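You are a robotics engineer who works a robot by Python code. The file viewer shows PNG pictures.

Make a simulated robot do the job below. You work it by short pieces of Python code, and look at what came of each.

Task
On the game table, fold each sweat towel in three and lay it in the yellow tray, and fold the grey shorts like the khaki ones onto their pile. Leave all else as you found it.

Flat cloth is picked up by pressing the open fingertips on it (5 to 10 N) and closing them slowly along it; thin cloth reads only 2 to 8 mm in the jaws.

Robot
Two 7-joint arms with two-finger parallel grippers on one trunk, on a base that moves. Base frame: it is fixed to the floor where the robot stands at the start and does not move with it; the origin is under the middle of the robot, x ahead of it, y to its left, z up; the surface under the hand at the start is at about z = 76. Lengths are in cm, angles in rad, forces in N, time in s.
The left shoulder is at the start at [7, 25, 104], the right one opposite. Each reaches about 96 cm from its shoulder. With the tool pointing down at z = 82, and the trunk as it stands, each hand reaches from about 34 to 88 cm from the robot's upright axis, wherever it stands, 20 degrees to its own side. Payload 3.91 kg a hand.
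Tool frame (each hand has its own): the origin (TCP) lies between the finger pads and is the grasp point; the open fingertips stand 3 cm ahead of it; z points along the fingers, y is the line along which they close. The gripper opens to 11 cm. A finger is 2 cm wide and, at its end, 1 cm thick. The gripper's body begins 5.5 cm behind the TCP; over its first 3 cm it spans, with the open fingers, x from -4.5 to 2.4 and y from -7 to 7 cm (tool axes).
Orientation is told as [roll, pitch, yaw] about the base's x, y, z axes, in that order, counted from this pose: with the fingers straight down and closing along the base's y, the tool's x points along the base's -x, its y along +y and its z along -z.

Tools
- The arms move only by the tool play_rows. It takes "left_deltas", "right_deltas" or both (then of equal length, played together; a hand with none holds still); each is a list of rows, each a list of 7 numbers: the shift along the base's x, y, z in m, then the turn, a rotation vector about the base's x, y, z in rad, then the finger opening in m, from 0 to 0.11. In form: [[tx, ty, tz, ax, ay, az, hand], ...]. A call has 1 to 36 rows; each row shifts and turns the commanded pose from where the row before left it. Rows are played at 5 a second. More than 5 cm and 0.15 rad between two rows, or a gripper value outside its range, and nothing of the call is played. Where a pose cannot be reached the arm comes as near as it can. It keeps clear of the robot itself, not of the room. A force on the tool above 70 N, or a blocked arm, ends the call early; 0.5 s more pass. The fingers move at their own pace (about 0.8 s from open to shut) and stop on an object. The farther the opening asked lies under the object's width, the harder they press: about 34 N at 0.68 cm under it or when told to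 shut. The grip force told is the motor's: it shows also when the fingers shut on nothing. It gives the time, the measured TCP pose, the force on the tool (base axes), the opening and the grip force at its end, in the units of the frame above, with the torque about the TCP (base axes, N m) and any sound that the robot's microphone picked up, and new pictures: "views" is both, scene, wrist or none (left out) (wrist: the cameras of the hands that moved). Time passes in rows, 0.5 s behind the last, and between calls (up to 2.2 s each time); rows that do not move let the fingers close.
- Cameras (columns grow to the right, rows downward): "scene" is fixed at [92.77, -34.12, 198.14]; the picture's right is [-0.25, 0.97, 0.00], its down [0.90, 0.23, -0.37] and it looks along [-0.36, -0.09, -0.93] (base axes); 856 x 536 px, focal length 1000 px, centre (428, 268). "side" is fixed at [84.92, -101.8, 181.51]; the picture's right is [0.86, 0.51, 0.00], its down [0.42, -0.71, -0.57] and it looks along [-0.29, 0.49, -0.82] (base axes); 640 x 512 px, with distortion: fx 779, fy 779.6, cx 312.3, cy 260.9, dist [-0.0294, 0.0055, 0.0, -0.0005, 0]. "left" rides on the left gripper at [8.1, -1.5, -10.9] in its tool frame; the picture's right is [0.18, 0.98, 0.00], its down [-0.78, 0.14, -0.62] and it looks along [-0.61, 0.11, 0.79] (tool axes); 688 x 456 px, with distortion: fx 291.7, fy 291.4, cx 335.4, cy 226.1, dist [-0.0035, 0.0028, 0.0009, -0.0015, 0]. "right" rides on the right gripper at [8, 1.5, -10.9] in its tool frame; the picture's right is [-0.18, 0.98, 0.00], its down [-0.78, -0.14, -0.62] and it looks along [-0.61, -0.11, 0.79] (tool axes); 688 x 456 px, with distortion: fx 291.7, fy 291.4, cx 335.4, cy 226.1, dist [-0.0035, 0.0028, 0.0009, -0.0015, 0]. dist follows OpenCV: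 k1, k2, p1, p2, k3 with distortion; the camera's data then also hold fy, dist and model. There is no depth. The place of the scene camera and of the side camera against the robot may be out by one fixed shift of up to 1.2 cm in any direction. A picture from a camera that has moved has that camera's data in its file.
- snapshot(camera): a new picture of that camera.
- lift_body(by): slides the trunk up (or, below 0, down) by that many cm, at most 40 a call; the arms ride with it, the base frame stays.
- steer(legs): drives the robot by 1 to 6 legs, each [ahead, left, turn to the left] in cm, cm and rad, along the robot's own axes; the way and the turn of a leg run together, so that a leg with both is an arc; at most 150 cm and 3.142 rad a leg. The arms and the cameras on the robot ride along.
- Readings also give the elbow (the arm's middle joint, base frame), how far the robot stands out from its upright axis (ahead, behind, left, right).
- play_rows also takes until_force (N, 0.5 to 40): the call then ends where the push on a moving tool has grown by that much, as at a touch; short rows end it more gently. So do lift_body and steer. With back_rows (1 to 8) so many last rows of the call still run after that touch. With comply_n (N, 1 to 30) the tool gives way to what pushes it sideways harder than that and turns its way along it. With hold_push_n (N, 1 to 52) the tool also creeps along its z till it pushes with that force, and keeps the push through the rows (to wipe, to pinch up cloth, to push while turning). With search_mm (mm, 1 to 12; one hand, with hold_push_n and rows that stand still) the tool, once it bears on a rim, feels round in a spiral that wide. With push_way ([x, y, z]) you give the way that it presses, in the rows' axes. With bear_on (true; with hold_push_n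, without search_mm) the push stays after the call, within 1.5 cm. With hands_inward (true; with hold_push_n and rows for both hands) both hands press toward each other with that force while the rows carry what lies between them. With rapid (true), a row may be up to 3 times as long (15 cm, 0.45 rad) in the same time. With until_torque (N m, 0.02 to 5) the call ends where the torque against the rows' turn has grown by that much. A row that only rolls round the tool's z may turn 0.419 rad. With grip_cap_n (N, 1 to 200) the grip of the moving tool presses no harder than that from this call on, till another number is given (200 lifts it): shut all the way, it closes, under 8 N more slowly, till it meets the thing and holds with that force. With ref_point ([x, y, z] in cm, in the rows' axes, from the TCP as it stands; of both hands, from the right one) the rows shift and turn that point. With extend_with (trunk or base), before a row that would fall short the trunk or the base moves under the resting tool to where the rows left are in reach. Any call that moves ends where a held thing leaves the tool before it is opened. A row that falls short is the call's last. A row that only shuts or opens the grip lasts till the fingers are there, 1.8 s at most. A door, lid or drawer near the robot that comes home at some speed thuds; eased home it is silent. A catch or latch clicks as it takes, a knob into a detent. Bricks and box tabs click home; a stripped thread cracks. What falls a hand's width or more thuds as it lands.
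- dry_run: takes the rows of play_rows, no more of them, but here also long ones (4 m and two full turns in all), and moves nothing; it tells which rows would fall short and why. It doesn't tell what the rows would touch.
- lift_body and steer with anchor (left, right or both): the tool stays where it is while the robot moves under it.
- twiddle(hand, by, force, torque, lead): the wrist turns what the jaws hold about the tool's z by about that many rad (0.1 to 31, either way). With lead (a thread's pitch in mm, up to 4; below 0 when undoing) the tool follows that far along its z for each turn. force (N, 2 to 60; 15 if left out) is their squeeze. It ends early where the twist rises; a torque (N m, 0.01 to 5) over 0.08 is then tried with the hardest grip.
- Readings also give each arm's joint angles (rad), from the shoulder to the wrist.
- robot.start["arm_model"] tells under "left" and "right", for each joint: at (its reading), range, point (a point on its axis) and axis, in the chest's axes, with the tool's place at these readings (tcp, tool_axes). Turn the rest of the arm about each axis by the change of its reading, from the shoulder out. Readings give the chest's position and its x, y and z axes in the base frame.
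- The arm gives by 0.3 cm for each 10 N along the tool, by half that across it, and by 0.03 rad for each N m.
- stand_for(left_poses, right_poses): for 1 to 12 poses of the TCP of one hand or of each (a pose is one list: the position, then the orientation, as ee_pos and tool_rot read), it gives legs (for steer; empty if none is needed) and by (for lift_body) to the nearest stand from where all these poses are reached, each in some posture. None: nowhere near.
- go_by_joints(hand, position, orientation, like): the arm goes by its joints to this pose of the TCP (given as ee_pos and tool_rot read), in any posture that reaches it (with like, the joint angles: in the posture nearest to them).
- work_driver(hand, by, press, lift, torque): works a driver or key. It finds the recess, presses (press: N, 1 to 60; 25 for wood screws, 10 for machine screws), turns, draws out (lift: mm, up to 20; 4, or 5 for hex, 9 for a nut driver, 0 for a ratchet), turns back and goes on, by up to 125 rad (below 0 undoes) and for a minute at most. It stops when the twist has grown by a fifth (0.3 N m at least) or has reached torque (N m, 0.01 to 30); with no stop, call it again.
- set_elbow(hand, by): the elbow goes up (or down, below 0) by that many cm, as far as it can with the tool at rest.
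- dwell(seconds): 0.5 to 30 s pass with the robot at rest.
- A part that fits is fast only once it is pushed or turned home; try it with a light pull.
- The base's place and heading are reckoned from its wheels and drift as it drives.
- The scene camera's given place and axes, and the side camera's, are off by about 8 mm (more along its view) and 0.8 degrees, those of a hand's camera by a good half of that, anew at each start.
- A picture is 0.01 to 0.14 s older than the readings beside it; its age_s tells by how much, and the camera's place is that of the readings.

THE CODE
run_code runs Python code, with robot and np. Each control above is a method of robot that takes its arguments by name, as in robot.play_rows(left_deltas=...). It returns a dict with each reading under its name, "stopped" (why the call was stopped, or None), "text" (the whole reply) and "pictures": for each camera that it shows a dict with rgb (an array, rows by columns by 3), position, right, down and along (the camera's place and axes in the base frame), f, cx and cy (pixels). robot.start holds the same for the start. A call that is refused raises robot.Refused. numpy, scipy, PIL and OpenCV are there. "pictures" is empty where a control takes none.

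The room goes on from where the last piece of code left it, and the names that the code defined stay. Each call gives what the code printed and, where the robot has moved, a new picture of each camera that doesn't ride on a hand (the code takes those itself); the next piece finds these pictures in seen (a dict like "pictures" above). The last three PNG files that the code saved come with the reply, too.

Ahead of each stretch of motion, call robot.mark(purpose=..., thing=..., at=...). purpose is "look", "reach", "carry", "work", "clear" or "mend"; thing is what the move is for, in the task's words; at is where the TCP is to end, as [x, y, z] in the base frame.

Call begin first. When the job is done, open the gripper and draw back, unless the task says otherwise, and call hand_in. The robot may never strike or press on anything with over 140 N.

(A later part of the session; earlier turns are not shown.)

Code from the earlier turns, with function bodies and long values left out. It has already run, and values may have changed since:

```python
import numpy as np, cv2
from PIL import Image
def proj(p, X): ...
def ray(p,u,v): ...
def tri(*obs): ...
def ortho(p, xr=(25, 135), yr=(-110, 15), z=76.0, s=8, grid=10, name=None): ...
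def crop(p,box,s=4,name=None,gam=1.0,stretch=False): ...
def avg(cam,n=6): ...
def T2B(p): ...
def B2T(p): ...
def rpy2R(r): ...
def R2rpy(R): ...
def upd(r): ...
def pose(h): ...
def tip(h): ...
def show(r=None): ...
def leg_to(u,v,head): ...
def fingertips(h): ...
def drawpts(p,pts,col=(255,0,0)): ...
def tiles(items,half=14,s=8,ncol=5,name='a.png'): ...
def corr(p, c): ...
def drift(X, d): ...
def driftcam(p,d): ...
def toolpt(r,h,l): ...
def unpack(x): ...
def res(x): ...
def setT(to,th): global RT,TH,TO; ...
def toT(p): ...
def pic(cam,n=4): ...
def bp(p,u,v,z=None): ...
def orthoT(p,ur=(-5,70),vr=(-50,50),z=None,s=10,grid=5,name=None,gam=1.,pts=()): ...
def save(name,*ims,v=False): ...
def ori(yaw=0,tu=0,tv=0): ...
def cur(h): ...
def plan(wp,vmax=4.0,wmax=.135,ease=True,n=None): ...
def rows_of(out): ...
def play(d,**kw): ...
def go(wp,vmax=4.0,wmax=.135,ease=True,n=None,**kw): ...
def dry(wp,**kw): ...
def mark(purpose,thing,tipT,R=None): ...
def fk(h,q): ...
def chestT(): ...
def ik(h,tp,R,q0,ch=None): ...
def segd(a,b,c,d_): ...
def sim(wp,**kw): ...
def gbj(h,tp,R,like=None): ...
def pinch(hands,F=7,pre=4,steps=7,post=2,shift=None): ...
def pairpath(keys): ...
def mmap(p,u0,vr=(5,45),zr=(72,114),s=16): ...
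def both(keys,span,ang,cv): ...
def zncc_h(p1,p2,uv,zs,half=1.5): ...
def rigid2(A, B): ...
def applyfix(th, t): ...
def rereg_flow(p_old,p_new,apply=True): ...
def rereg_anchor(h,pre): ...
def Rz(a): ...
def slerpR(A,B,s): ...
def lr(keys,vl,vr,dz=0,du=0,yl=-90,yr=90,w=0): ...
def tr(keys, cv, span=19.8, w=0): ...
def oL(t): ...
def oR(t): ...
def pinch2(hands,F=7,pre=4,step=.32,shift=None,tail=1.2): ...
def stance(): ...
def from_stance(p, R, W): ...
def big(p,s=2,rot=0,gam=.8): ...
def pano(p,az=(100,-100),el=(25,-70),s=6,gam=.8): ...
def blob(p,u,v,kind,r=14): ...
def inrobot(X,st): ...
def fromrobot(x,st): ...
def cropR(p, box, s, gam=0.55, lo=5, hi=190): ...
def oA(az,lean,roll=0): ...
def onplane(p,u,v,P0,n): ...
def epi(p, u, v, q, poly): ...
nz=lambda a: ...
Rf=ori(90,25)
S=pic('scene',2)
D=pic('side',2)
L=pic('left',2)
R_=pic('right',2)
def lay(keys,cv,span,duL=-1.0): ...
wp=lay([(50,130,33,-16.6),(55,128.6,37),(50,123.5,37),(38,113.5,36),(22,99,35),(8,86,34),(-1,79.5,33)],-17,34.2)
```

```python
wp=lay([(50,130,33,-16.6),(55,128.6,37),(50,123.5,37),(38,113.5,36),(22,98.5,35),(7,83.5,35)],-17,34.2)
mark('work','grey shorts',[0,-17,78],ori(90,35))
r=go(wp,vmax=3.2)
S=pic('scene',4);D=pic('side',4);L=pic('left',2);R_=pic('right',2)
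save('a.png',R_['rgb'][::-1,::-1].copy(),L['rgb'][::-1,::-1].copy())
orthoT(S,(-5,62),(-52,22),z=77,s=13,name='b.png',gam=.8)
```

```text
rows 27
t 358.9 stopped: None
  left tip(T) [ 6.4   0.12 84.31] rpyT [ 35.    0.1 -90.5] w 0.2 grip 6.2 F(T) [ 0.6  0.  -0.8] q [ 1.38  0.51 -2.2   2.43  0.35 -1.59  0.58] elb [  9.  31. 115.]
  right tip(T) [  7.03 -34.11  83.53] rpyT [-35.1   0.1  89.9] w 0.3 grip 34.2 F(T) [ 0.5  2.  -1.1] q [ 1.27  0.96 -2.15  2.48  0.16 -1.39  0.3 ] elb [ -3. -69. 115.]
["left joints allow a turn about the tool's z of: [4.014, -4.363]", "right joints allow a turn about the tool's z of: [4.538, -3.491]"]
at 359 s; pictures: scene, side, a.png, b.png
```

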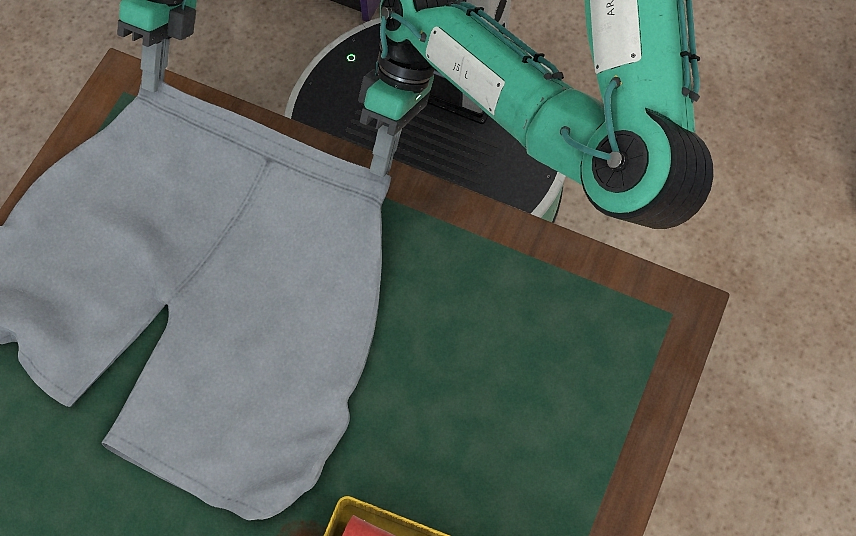

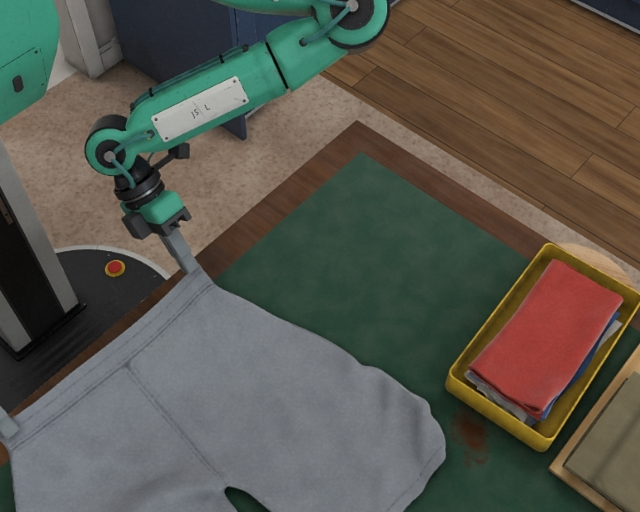

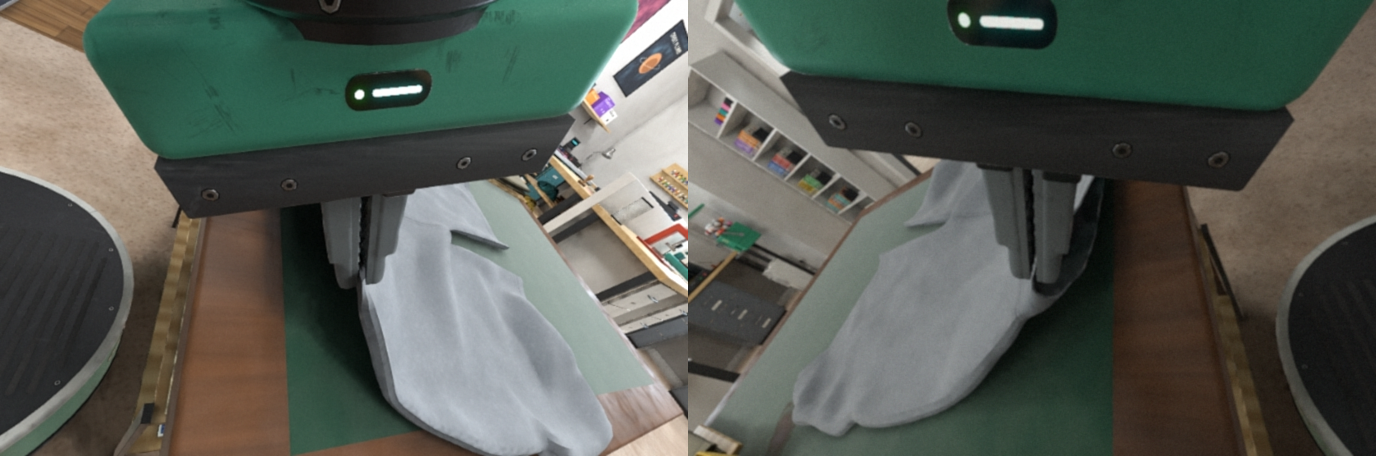

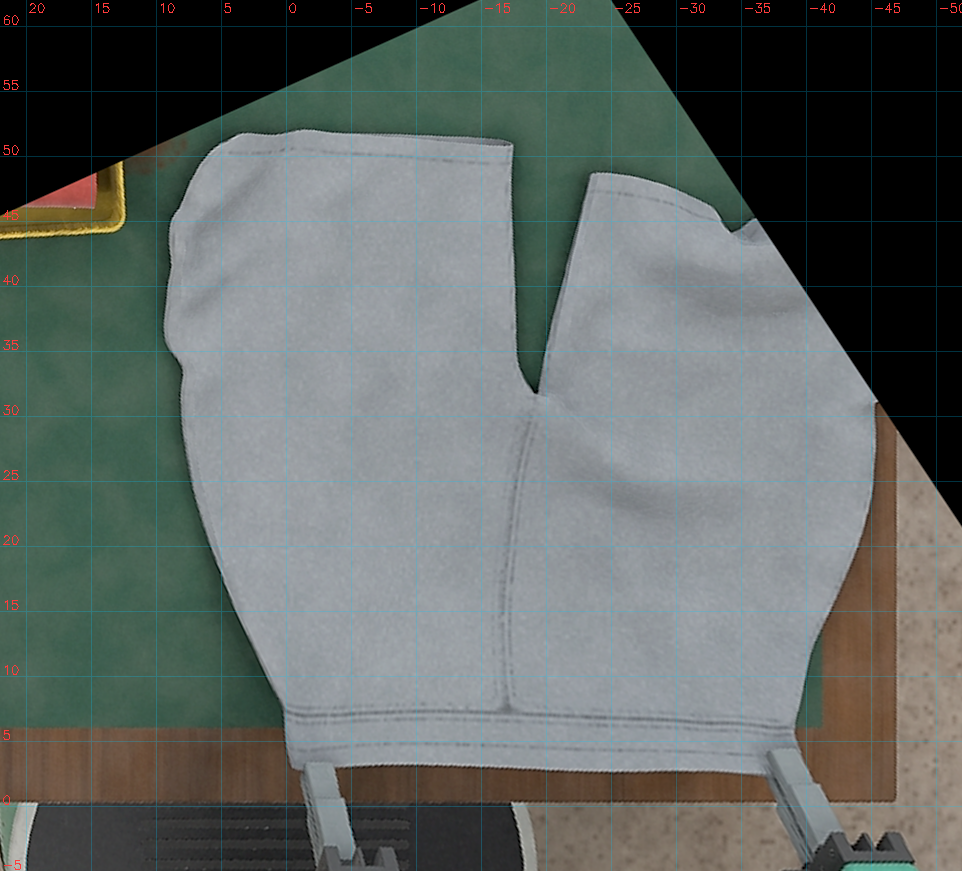

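```python
S=pic('scene',10);D=pic('side',10);L=pic('left',10);R_=pic('right',10)
a=crop(S,(170,380,370,536),4,gam=1.0,stretch=True); b=crop(S,(0,250,140,406),4,stretch=True); save('a.png',a,b)
save('b.png',cropR(R_,(60,0,260,230),4,gam=.9,lo=40,hi=190),cropR(L,(480,0,610,230),4,gam=.9,lo=30,hi=150))
crop(D,(330,340,470,512),5,'c.png',stretch=True)
```

```text
at 359 s; pictures: a.png, b.png, c.png
```

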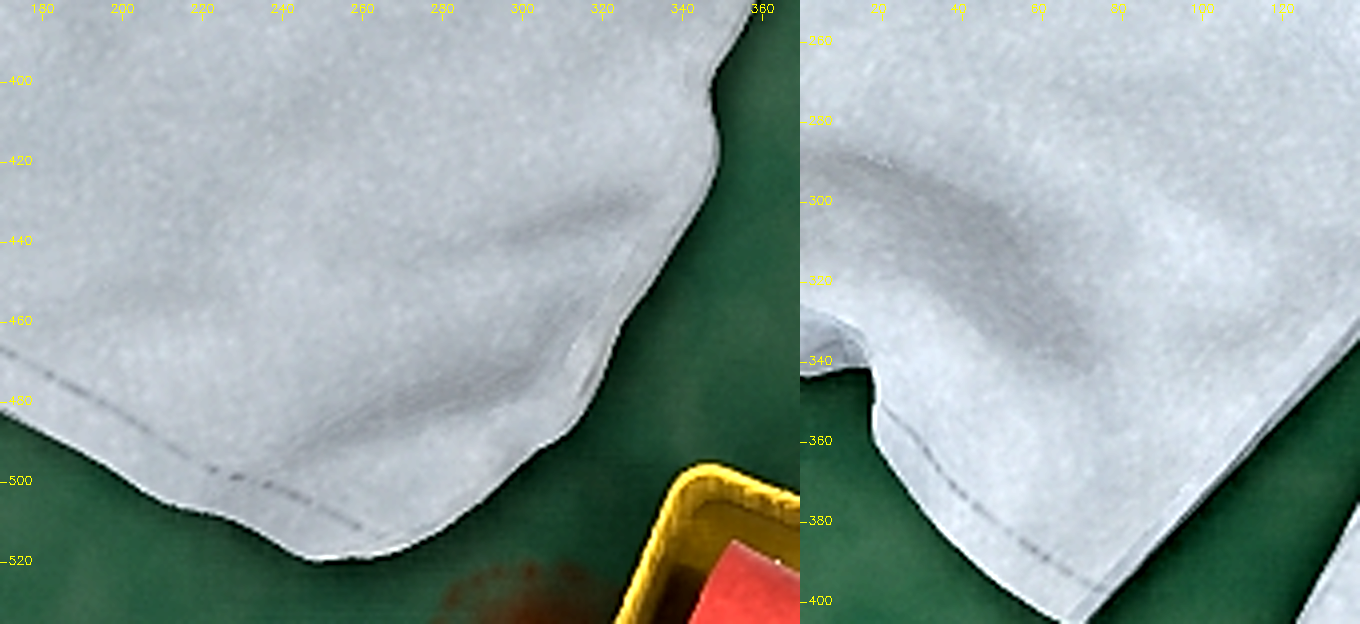

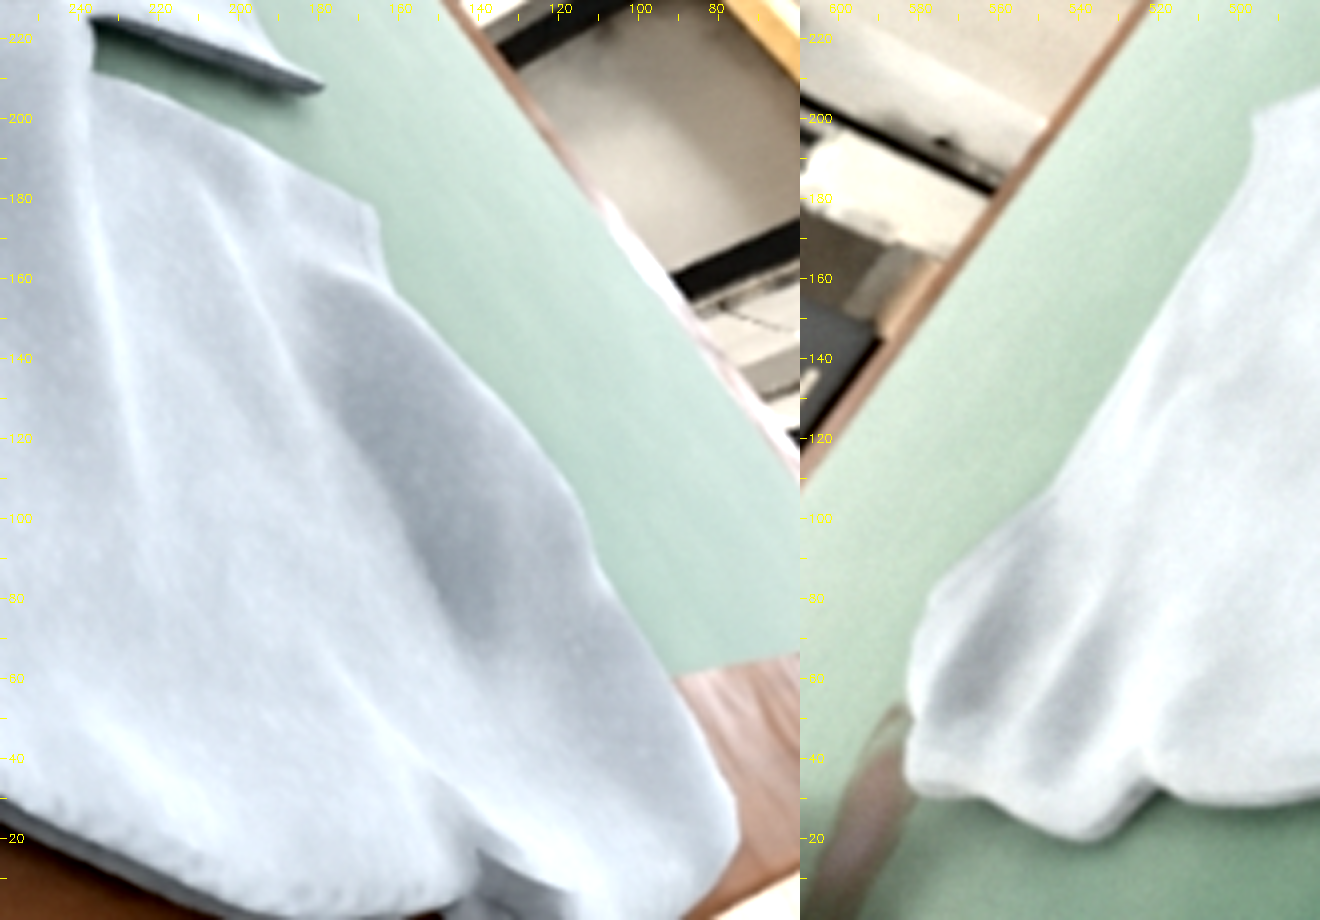

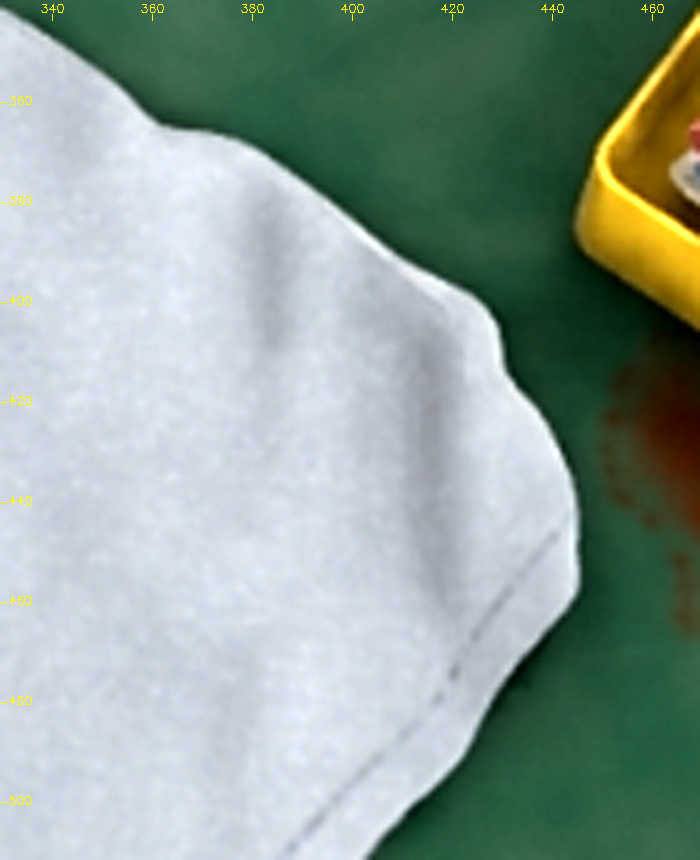

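```python
wp=lay([(2.5,80.6,33),(-1.2,78.6,31)],-17,34.2)
r=dry(wp,vmax=1.6)
if 'short' not in r['text']:
    r=go(wp,vmax=1.6)
    S=pic('scene',6);D=pic('side',6);L=pic('left',4);R_=pic('right',4)
    save('a.png',R_['rgb'][::-1,::-1].copy(),L['rgb'][::-1,::-1].copy())
    a=orthoT(S,(-8,58),(-52,22),z=77,s=13,gam=1); a=np.clip((a.astype(float)-50)*2,0,255).astype(np.uint8); Image.fromarray(a).save('b.png')
```

```text
8 every row is in reach
rows 8
t 361.3 stopped: None
  left tip(T) [-1.780e+00  6.000e-02  7.946e+01] rpyT [ 31.4  -0.1 -89.8] w 0.23 grip 6.4 F(T) [ 1.1 -0.2 -0.4] q [ 1.19  0.43 -2.3   2.44  0.22 -1.71  0.71] elb [  8.  28. 108.]
  right tip(T) [ -1.18 -34.13  78.59] rpyT [-31.3  -0.3  90.1] w 0.3 grip 34.0 F(T) [ 1.1  1.5 -1.1] q [ 1.02  0.96 -2.18  2.49 -0.05 -1.46  0.34] elb [ -5. -69. 109.]
["left joints allow a turn about the tool's z of: [4.014, -4.363]", "right joints allow a turn about the tool's z of: [4.538, -3.665]"]
at 361 s; pictures: scene, side, a.png, b.png
```

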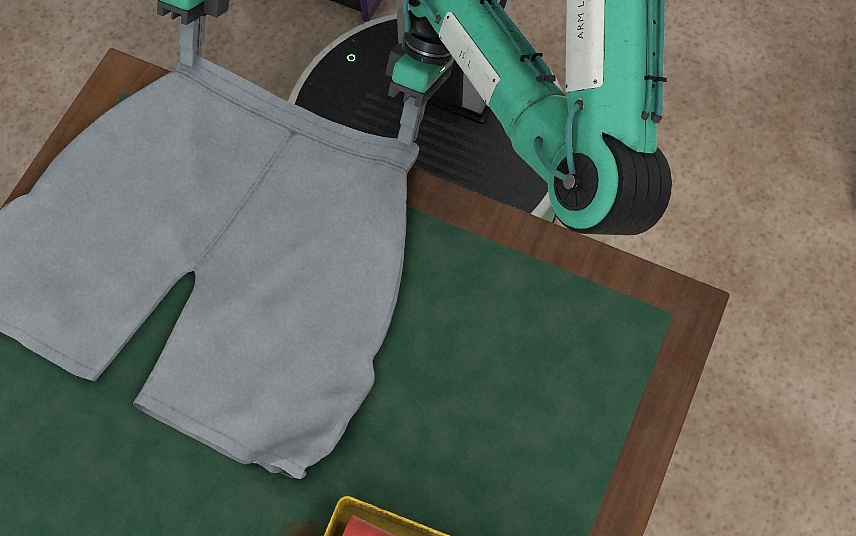

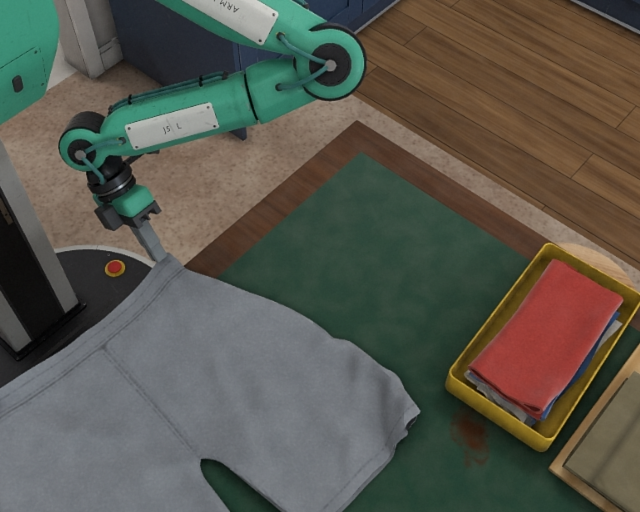

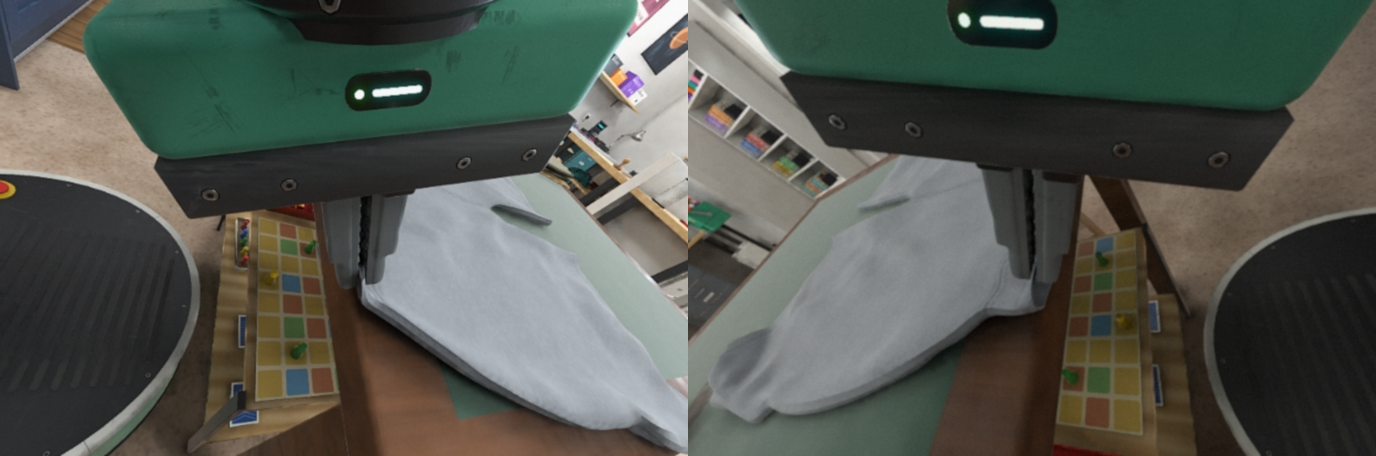

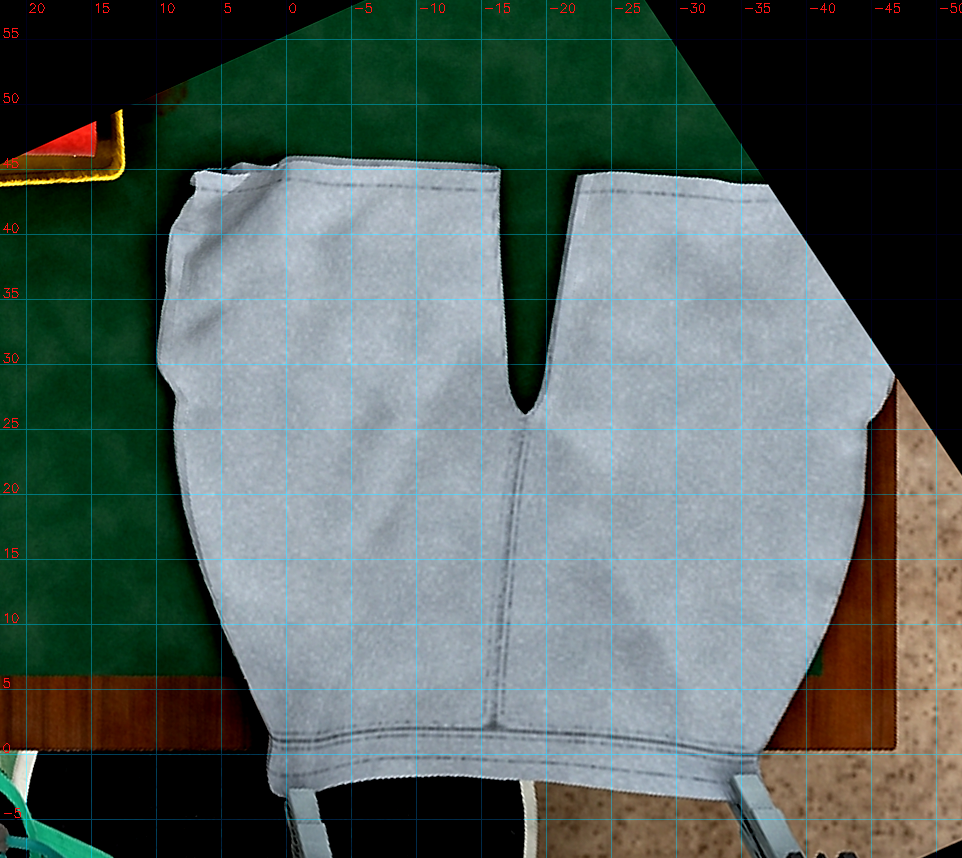

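```python
S=pic('scene',12);D=pic('side',12);L=pic('left',12);R_=pic('right',8); Sflat=S; Dflat=D
a=crop(S,(220,350,390,495),6,stretch=True); b=crop(D,(330,325,440,470),6,stretch=True); save('a.png',a,b)
save('b.png',cropR(L,(560,0,688,160),6,gam=.9,lo=30,hi=150),cropR(R_,(0,0,128,160),6,gam=.9,lo=40,hi=190))
print(tri((S,304,477),(D,419,411)),tri((S,326,457),(D,398,377)),tri((S,374,380),(D,350,340)))
```

```text
(array([44.53102967,  7.42384798, 77.01960748]), [np.float64(0.11326009123250441), np.float64(0.11326009123251815)]) (array([40.45025694,  8.9416793 , 78.91148206]), [np.float64(0.9556359066900277), np.float64(0.955635906690028)]) (array([29.74516459,  9.86991092, 76.86136   ]), [np.float64(0.12427127404067476), np.float64(0.12427127404067172)])
at 361 s; pictures: a.png, b.png
```

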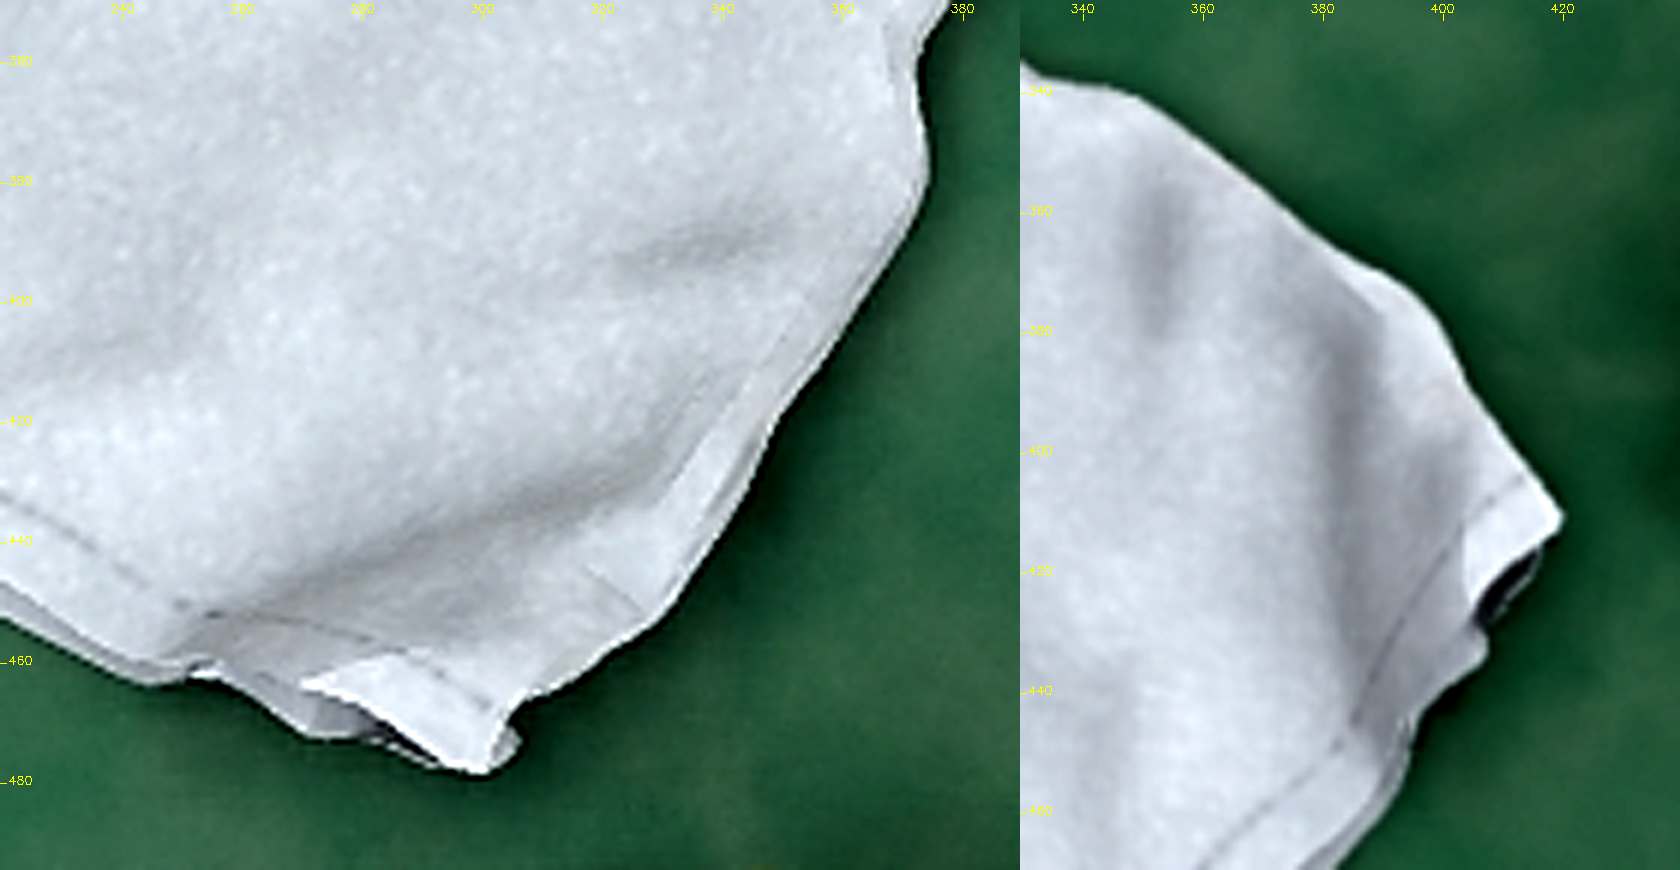

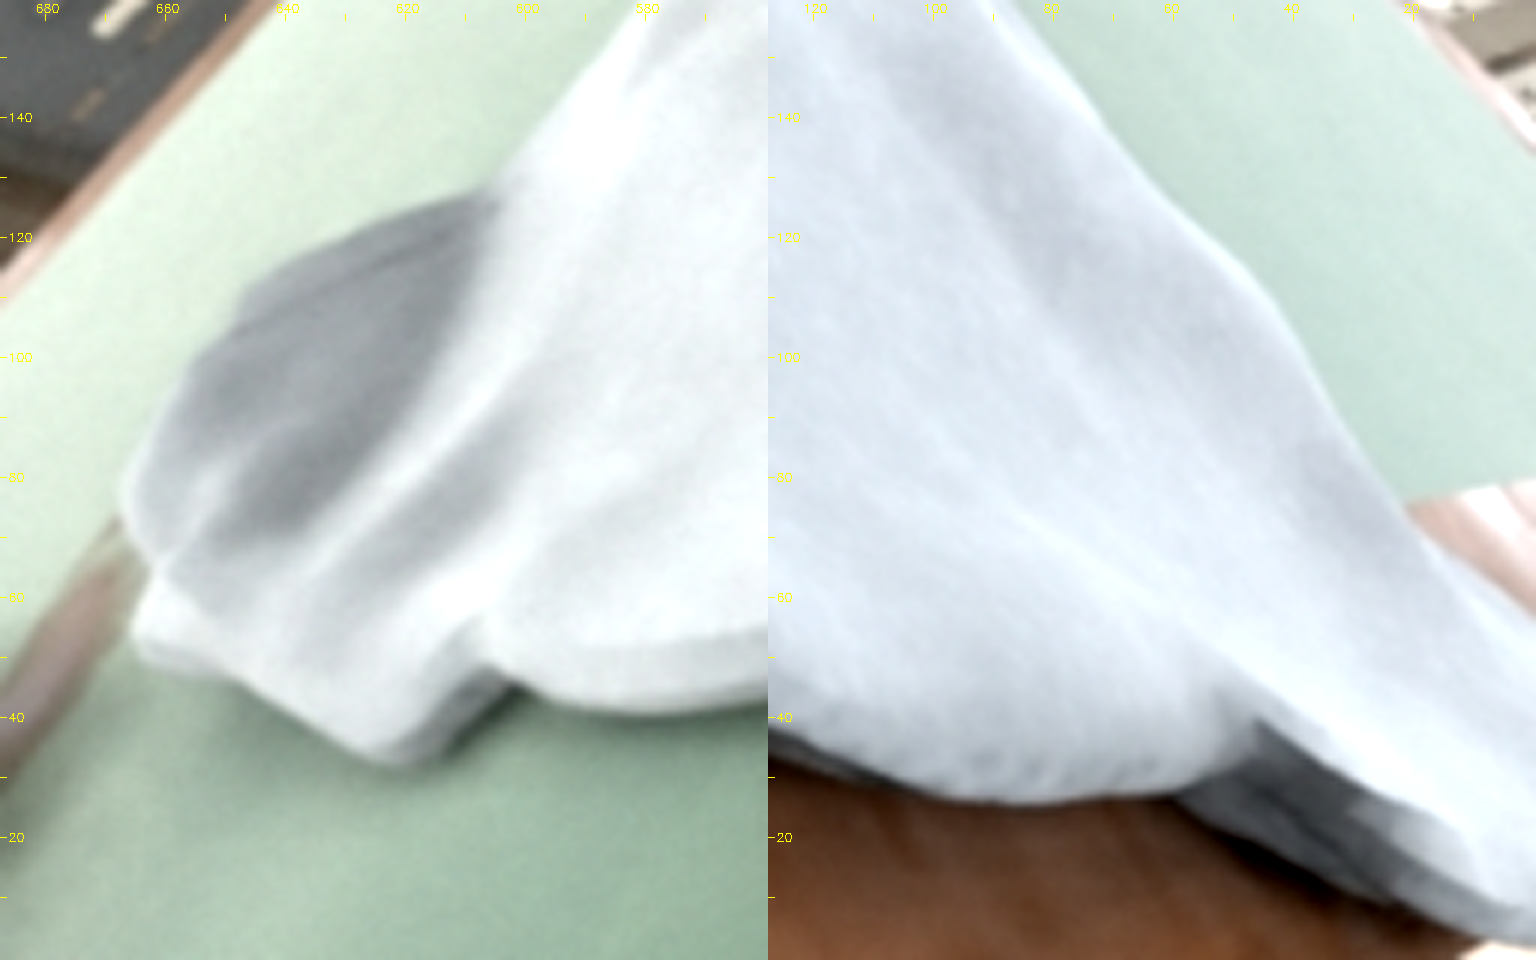

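```python
def foldkeys(leanL=-25,yawE=-240,n=6):
    Ks=[]
    A0=np.array([-2.0,0.1,78.5]); A1=np.array([-3.2,-33.6,78.8]); H0=np.array([43,8.5,77.]); H1=np.array([40.5,-48,78.5])
    for s in np.linspace(0,1,n+1):
        a=np.pi*s; f=(1-np.cos(a))/2
        pa=A0+(A1-A0)*f+[0,0,14*np.sin(a)]; ph=H0+(H1-H0)*f+[0,0,26*np.sin(a)]
        Ks.append((pa,ori(-90+(yawE+90)*s,20*(1-s)+0*s,leanL*s),ph,ori(0,12,-8+43*s)))
    return Ks
def chestAt(W,z): return np.array([W[0],W[1],z]),Rz(W[2])
def evalst(W,z,Ks):
    ch=chestAt(W,z); q={'left':np.array([1.4,.5,-2.1,2.3,.6,-1.5,.5]),'right':np.array([1.7,.4,-1.9,1.2,1.5,-1.3,1.0])}; em=0; gm=99; cm=99; out=[]
    for pa,Ra,ph,Rh in Ks:
        P={}
        for h,p,R in(('left',pa,Ra),('right',ph,Rh)):
            q[h],e,pts=ik(h,p,R,q[h],ch); em=max(em,e); P[h]=[(pts[1],pts[3]),(pts[3],pts[5]),(pts[5],p),(p-R[:,2]*14,p-R[:,2]*14+9*R[:,0])]
        g=min(segd(*a,*b) for a in P['left'] for b in P['right']); gm=min(gm,g)
        for a,b in P['left'][1:]:
            X=(a+np.linspace(0,1,8)[:,None]*(b-a)-ch[0])@ch[1]
            d1=np.linalg.norm(np.clip(np.abs(X-[0,0,0])-[15,20,15],0,None),axis=1).min(); d2=np.linalg.norm(np.clip(np.abs(X[:,:2])-[9,10],0,None),axis=1).min(); cm=min(cm,d1,d2)
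        out.append((q['left'].round(1),q['right'].round(1)))
    return em,gm,cm,out
Ks=foldkeys(n=4); res_=[]
for u_ in(-34,-39,-44):
    for v_ in(-8,-14,-20,-26):
        if np.hypot(u_+65,v_+42)<34: continue
        for hd in(15,25,35,45):
            for z in(110,120):
                em,gm,cm,o=evalst((u_,v_,hd),z,Ks)
                if em<.5: res_.append((round(min(gm-12,cm-5),1),u_,v_,hd,z,round(gm,1),round(cm,1)))
for x in sorted(res_,reverse=True)[:20]: print(x)
```

```text
(np.float64(7.7), -39, -14, 25, 110, np.float64(21.1), np.float64(12.7))
(np.float64(6.6), -39, -20, 35, 110, np.float64(20.5), np.float64(11.6))
(np.float64(6.1), -34, -14, 15, 110, np.float64(21.7), np.float64(11.1))
(np.float64(4.8), -34, -20, 25, 110, np.float64(21.6), np.float64(9.8))
(np.float64(4.6), -34, -8, 15, 120, np.float64(21.1), np.float64(9.6))
(np.float64(4.6), -34, -8, 15, 110, np.float64(18.2), np.float64(9.6))
(np.float64(4.6), -34, -26, 35, 110, np.float64(22.3), np.float64(9.6))
(np.float64(3.0), -34, -14, 25, 120, np.float64(20.4), np.float64(8.0))
(np.float64(2.9), -34, -14, 25, 110, np.float64(17.3), np.float64(7.9))
(np.float64(2.8), -34, -26, 45, 120, np.float64(21.4), np.float64(7.8))
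(np.float64(2.4), -34, -20, 35, 120, np.float64(20.6), np.float64(7.4))
(np.float64(1.8), -34, -20, 35, 110, np.float64(17.3), np.float64(6.8))
(np.float64(1.4), -34, -26, 45, 110, np.float64(18.0), np.float64(6.4))
(np.float64(0.3), -34, -14, 35, 120, np.float64(16.8), np.float64(5.3))
(np.float64(-0.3), -34, -20, 45, 120, np.float64(16.9), np.float64(4.7))
at 361 s; pictures: none, as the robot has not moved
```

```python
def dry_at(W,zc,wp,**kw):
    dz=chestT()[0][2]-zc; w2={}
    for h,Lq in wp.items():
        w2[h]=[]
        for p,R,w in Lq:
            p2,R2_=from_stance(np.array(p,float),R,W); w2[h].append((p2+[0,0,dz],R2_,w))
    return dry(w2,**kw)
Ks=foldkeys(n=6)
wp={'left':[(k[0],k[1],0) for k in Ks],'right':[(k[2],k[3],0) for k in Ks]}
for W in((-39,-14,25),(-39,-17,28)):
    print(W,evalst(W,110,Ks)); r=dry_at(W,110,wp)
```

```text
(-39, -14, 25) (np.float64(0.03326752897494709), np.float64(20.94611727140669), np.float64(12.791888560291804), [(array([ 1.5,  0.3, -1.9,  2.2,  1. , -1.4,  0.1]), array([ 1.5, -0.1, -1.9,  0.3,  1.6, -1.3,  0.8])), (array([ 1.7,  0.3, -1.8,  2.2,  1.2, -1.3, -0.4]), array([ 1.7,  0.3, -1.8,  0.8,  1.6, -1.4,  1. ])), (array([ 1.7,  0.1, -1.6,  2.2,  1.4, -1.3, -0.8]), array([ 1.8,  0.6, -1.7,  1.2,  1.7, -1.4,  1. ])), (array([ 1.7, -0. , -1.6,  2. ,  1.5, -1.3, -1.2]), array([ 1.9,  0.9, -1.7,  1.4,  1.7, -1.4,  0.9])), (array([ 1.7, -0.2, -1.6,  1.9,  1.5, -1.2, -1.6]), array([ 1.8,  1.2, -1.6,  1.4,  1.8, -1.4,  0.6])), (array([ 1.6, -0.3, -1.7,  1.7,  1.5, -1.1, -2.1]), array([ 1.7,  1.4, -1.7,  1.4,  2. , -1.2,  0.3])), (array([ 1.5, -0.4, -1.8,  1.6,  1.4, -1. , -2.6]), array([ 1.4,  1.4, -1.8,  1.2,  2.4, -1. , -0.1]))])
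51 every row is in reach
(-39, -17, 28) (np.float64(0.13041756757235612), np.float64(21.353729513536614), np.float64(12.497659212161668), [(array([ 1.5,  0.3, -1.9,  2.2,  1. , -1.3, -0. ]), array([ 1.4, -0.1, -1.9,  0.2,  1.6, -1.3,  0.8])), (array([ 1.7,  0.3, -1.8,  2.2,  1.3, -1.3, -0.5]), array([ 1.7,  0.3, -1.8,  0.8,  1.6, -1.4,  1. ])), (array([ 1.7,  0.2, -1.7,  2.2,  1.5, -1.3, -0.9]), array([ 1.8,  0.6, -1.7,  1.2,  1.6, -1.4,  1. ])), (array([ 1.7, -0. , -1.6,  2. ,  1.5, -1.3, -1.3]), array([ 1.9,  1. , -1.7,  1.4,  1.7, -1.4,  0.9])), (array([ 1.7, -0.2, -1.6,  1.9,  1.5, -1.2, -1.7]), array([ 1.8,  1.3, -1.7,  1.5,  1.8, -1.4,  0.7])), (array([ 1.6, -0.3, -1.7,  1.8,  1.5, -1.1, -2.1]), array([ 1.7,  1.5, -1.7,  1.4,  2. , -1.2,  0.4])), (array([ 1.5, -0.3, -1.8,  1.7,  1.5, -0.9, -2.6]), array([ 1.5,  1.5, -1.8,  1.3,  2.3, -0.9, -0.1]))])
51 every row is in reach
at 361 s; pictures: scene, side
```

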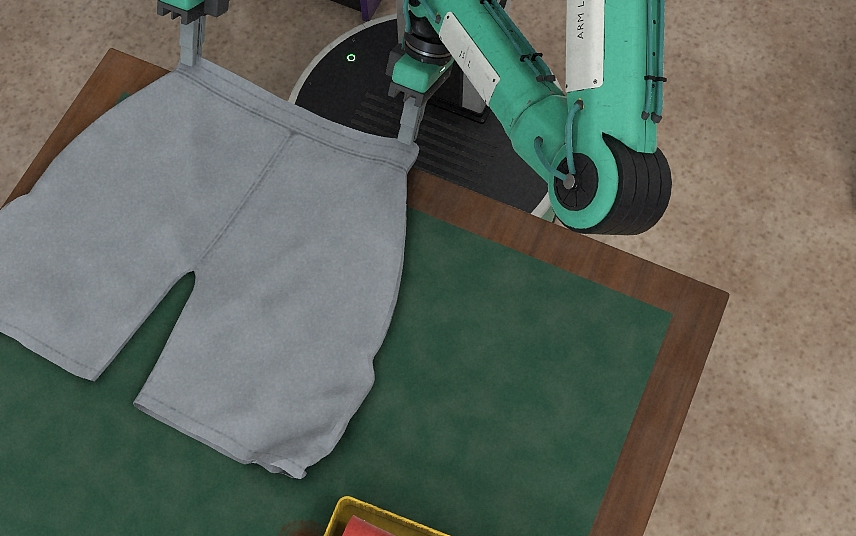

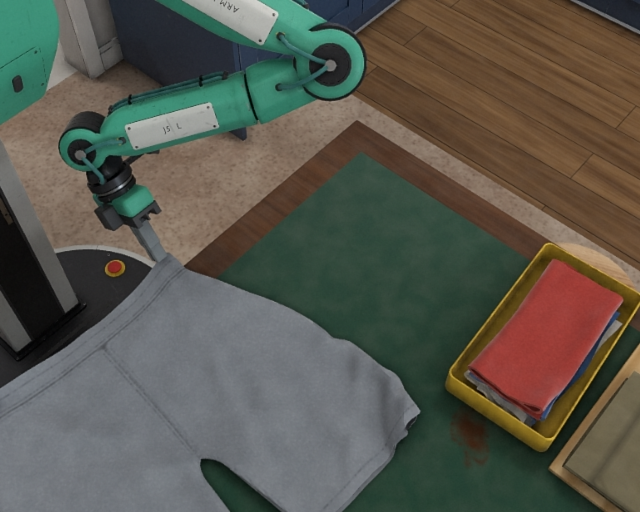

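```python
WF=(-39,-13,25)
wp=lay([(-2.4,78.0,27)],-17,34.4)
p2,R2_=from_stance(np.array([41,9,88.]),ori(0,14,-6),WF); p2=p2+[0,0,15]; print(p2)
wr={'right':[([-2.8,-34.2,78.9],ori(90,26),2.2),([-3.4,-34.2,82],ori(88,22),2.8),([8,-33,91],ori(62,18),4),([30,-29,100],slerpR(ori(62,18),R2_,.6),5.5),(p2,R2_,6)]}
r=dry(wp,n=3)
if 'short' not in r['text']:
    r=go(wp,n=3)
    mark('clear','grey shorts',[-3,-34,82],ori(90,25))
    r=go({'right':[([-2.5,-34.2,78.2],ori(90,27),2.0)]},n=2,ease=False)
    r=dry(wr)
    if 'short' not in r['text']:
        mark('reach','grey shorts',[42,8,77])
        r=go(wr)
        S=pic('scene',4);D=pic('side',4);R_=pic('right',6);Rflat=R_
        save('a.png',R_['rgb'][::-1,::-1].copy()); orthoT(R_,(0,58),(-58,16),z=77,s=12,name='b.png')
```

```text
[ 49.32801955 -25.6620442  103.        ]
3 every row is in reach
rows 3
t 362.3 stopped: None
  left tip(T) [-2.76  0.24 78.93] rpyT [ 27.   -0.1 -89.8] w 0.2 grip 6.1 F(T) [ 1.  -0.  -0.4] q [ 1.19  0.45 -2.28  2.44  0.29 -1.66  0.69] elb [  8.  29. 108.]
  right tip(T) [ -2.48 -34.17  78.01] rpyT [-26.7   0.   90.1] w 0.3 grip 33.8 F(T) [ 1.1  1.5 -0.4] q [ 1.02  0.96 -2.18  2.5   0.04 -1.43  0.32] elb [ -6. -69. 109.]
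["left joints allow a turn about the tool's z of: [4.014, -4.363]", "right joints allow a turn about the tool's z of: [4.538, -3.665]"]
rows 2
t 363.2 stopped: None
  left tip(T) [-2.78  0.23 78.88] rpyT [ 27.   -0.1 -89.8] w 0.2 grip 6.3 F(T) [ 1.1 -0.1 -0.4] q [ 1.19  0.45 -2.29  2.44  0.28 -1.66  0.69] elb [  8.  29. 108.]
  right tip(T) [ -2.44 -34.24  78.22] rpyT [-26.6  -0.1  89.6] w 2.01 grip 0.0 F(T) [-0.2  0.8 -0.5] q [ 1.02  0.96 -2.17  2.5   0.04 -1.44  0.33] elb [ -5. -69. 109.]
["right joints allow a turn about the tool's z of: [4.538, -3.665]"]
18 right hand would fall short: row 1, 2, 3 (row 1: joint 4 at its end (1 is at the shoulder); short by 1.0 cm and 0.017 rad; another posture of the arm reaches the last pose; with extend_with the robot looks for a place from which the rows are in reach)
at 363 s; pictures: scene, side
```

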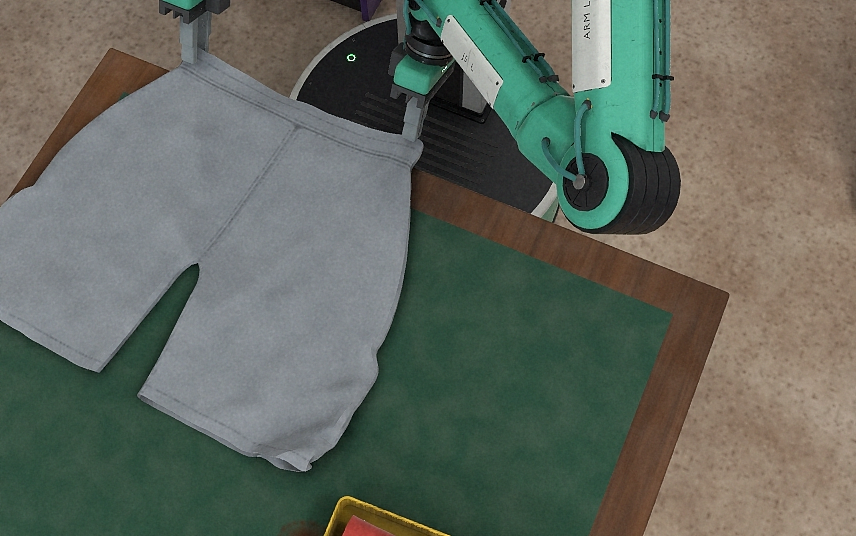

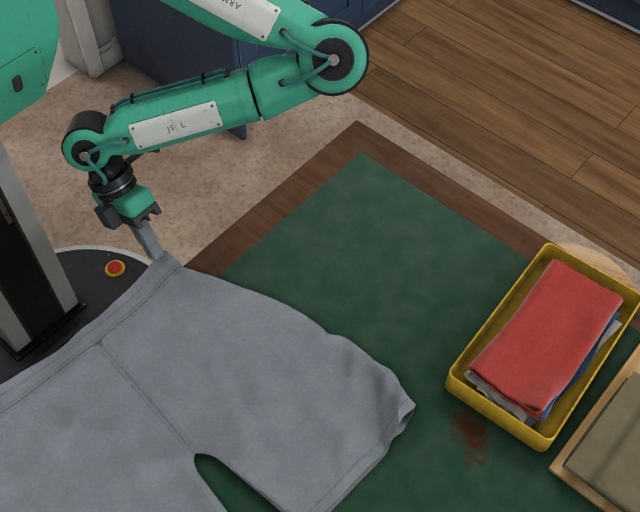

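```python
wr={'right':[([-2.9,-34.3,79.6],ori(90,17),2.4),([-2.6,-34.2,83],ori(86,8),2.8),([10,-33,91],ori(60,8),4),([30,-29,100],slerpR(ori(60,8),R2_,.6),5.5),(p2,R2_,6)]}
r=dry(wr)
if 'short' not in r['text']:
    mark('reach','grey shorts',[42,8,77])
    r=go(wr)
    S=pic('scene',4);D=pic('side',4);R_=pic('right',6);Rflat=R_
    save('a.png',R_['rgb'][::-1,::-1].copy()); orthoT(R_,(0,58),(-58,16),z=77,s=12,name='b.png')
```

```text
20 right hand would fall short: row 2, 3, 4 (row 2: joint 4 at its end (1 is at the shoulder); short by 1.0 cm and 0.07 rad; another posture of the arm reaches the last pose; with extend_with the robot looks for a place from which the rows are in reach)
at 363 s; pictures: scene, side
```

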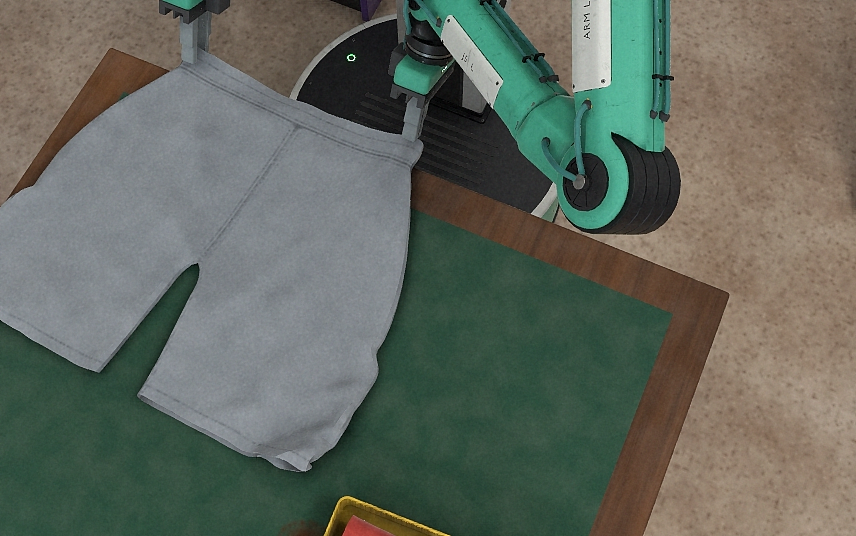

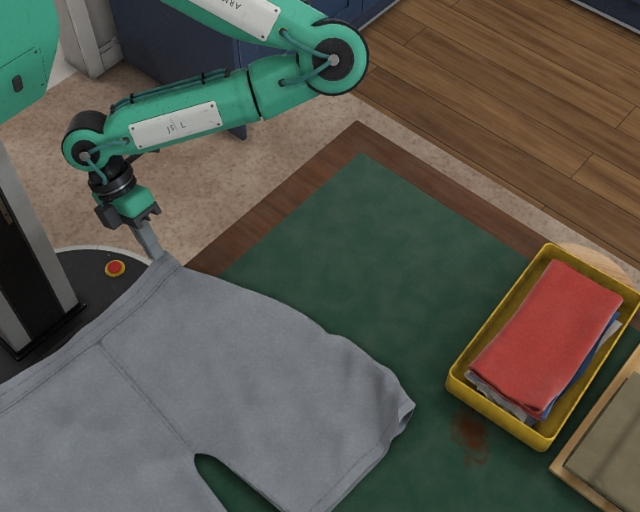

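```python
wr={'right':[([-2.7,-35.2,78.5],ori(90,15,4),2.6),([-2.7,-37,80],ori(88,3,9),2.8),([-.5,-37.5,84],ori(82,-2,10),3),([11,-35,91],ori(58,4,6),4),([30,-29,100],slerpR(ori(58,4,6),R2_,.6),5.5),(p2,R2_,6)]}
r=dry(wr)
if 'short' not in r['text']:
    mark('reach','grey shorts',[42,8,77])
    r=go(wr)
    S=pic('scene',4);D=pic('side',4);R_=pic('right',6);Rflat=R_
    save('a.png',R_['rgb'][::-1,::-1].copy()); orthoT(R_,(0,58),(-58,16),z=77,s=12,name='b.png')
```

```text
21 every row is in reach
rows 21
t 367.9 stopped: None
  left tip(T) [-2.8   0.27 78.91] rpyT [ 27.   -0.2 -89.8] w 0.23 grip 6.4 F(T) [ 1.1 -0.1 -0.3] q [ 1.19  0.45 -2.29  2.44  0.28 -1.66  0.7 ] elb [  8.  29. 108.]
  right tip(T) [ 49.32 -25.61 103.02] rpyT [ -6.4 -13.9 -24.1] w 5.81 grip 0.1 F(T) [-0.5  0.6  0.2] q [ 1.68  0.17 -1.78  0.82  1.51 -1.48  1.09] elb [ 14. -41. 127.]
["right joints allow a turn about the tool's z of: [1.92, -4.014]"]
at 368 s; pictures: scene, side, a.png, b.png
```

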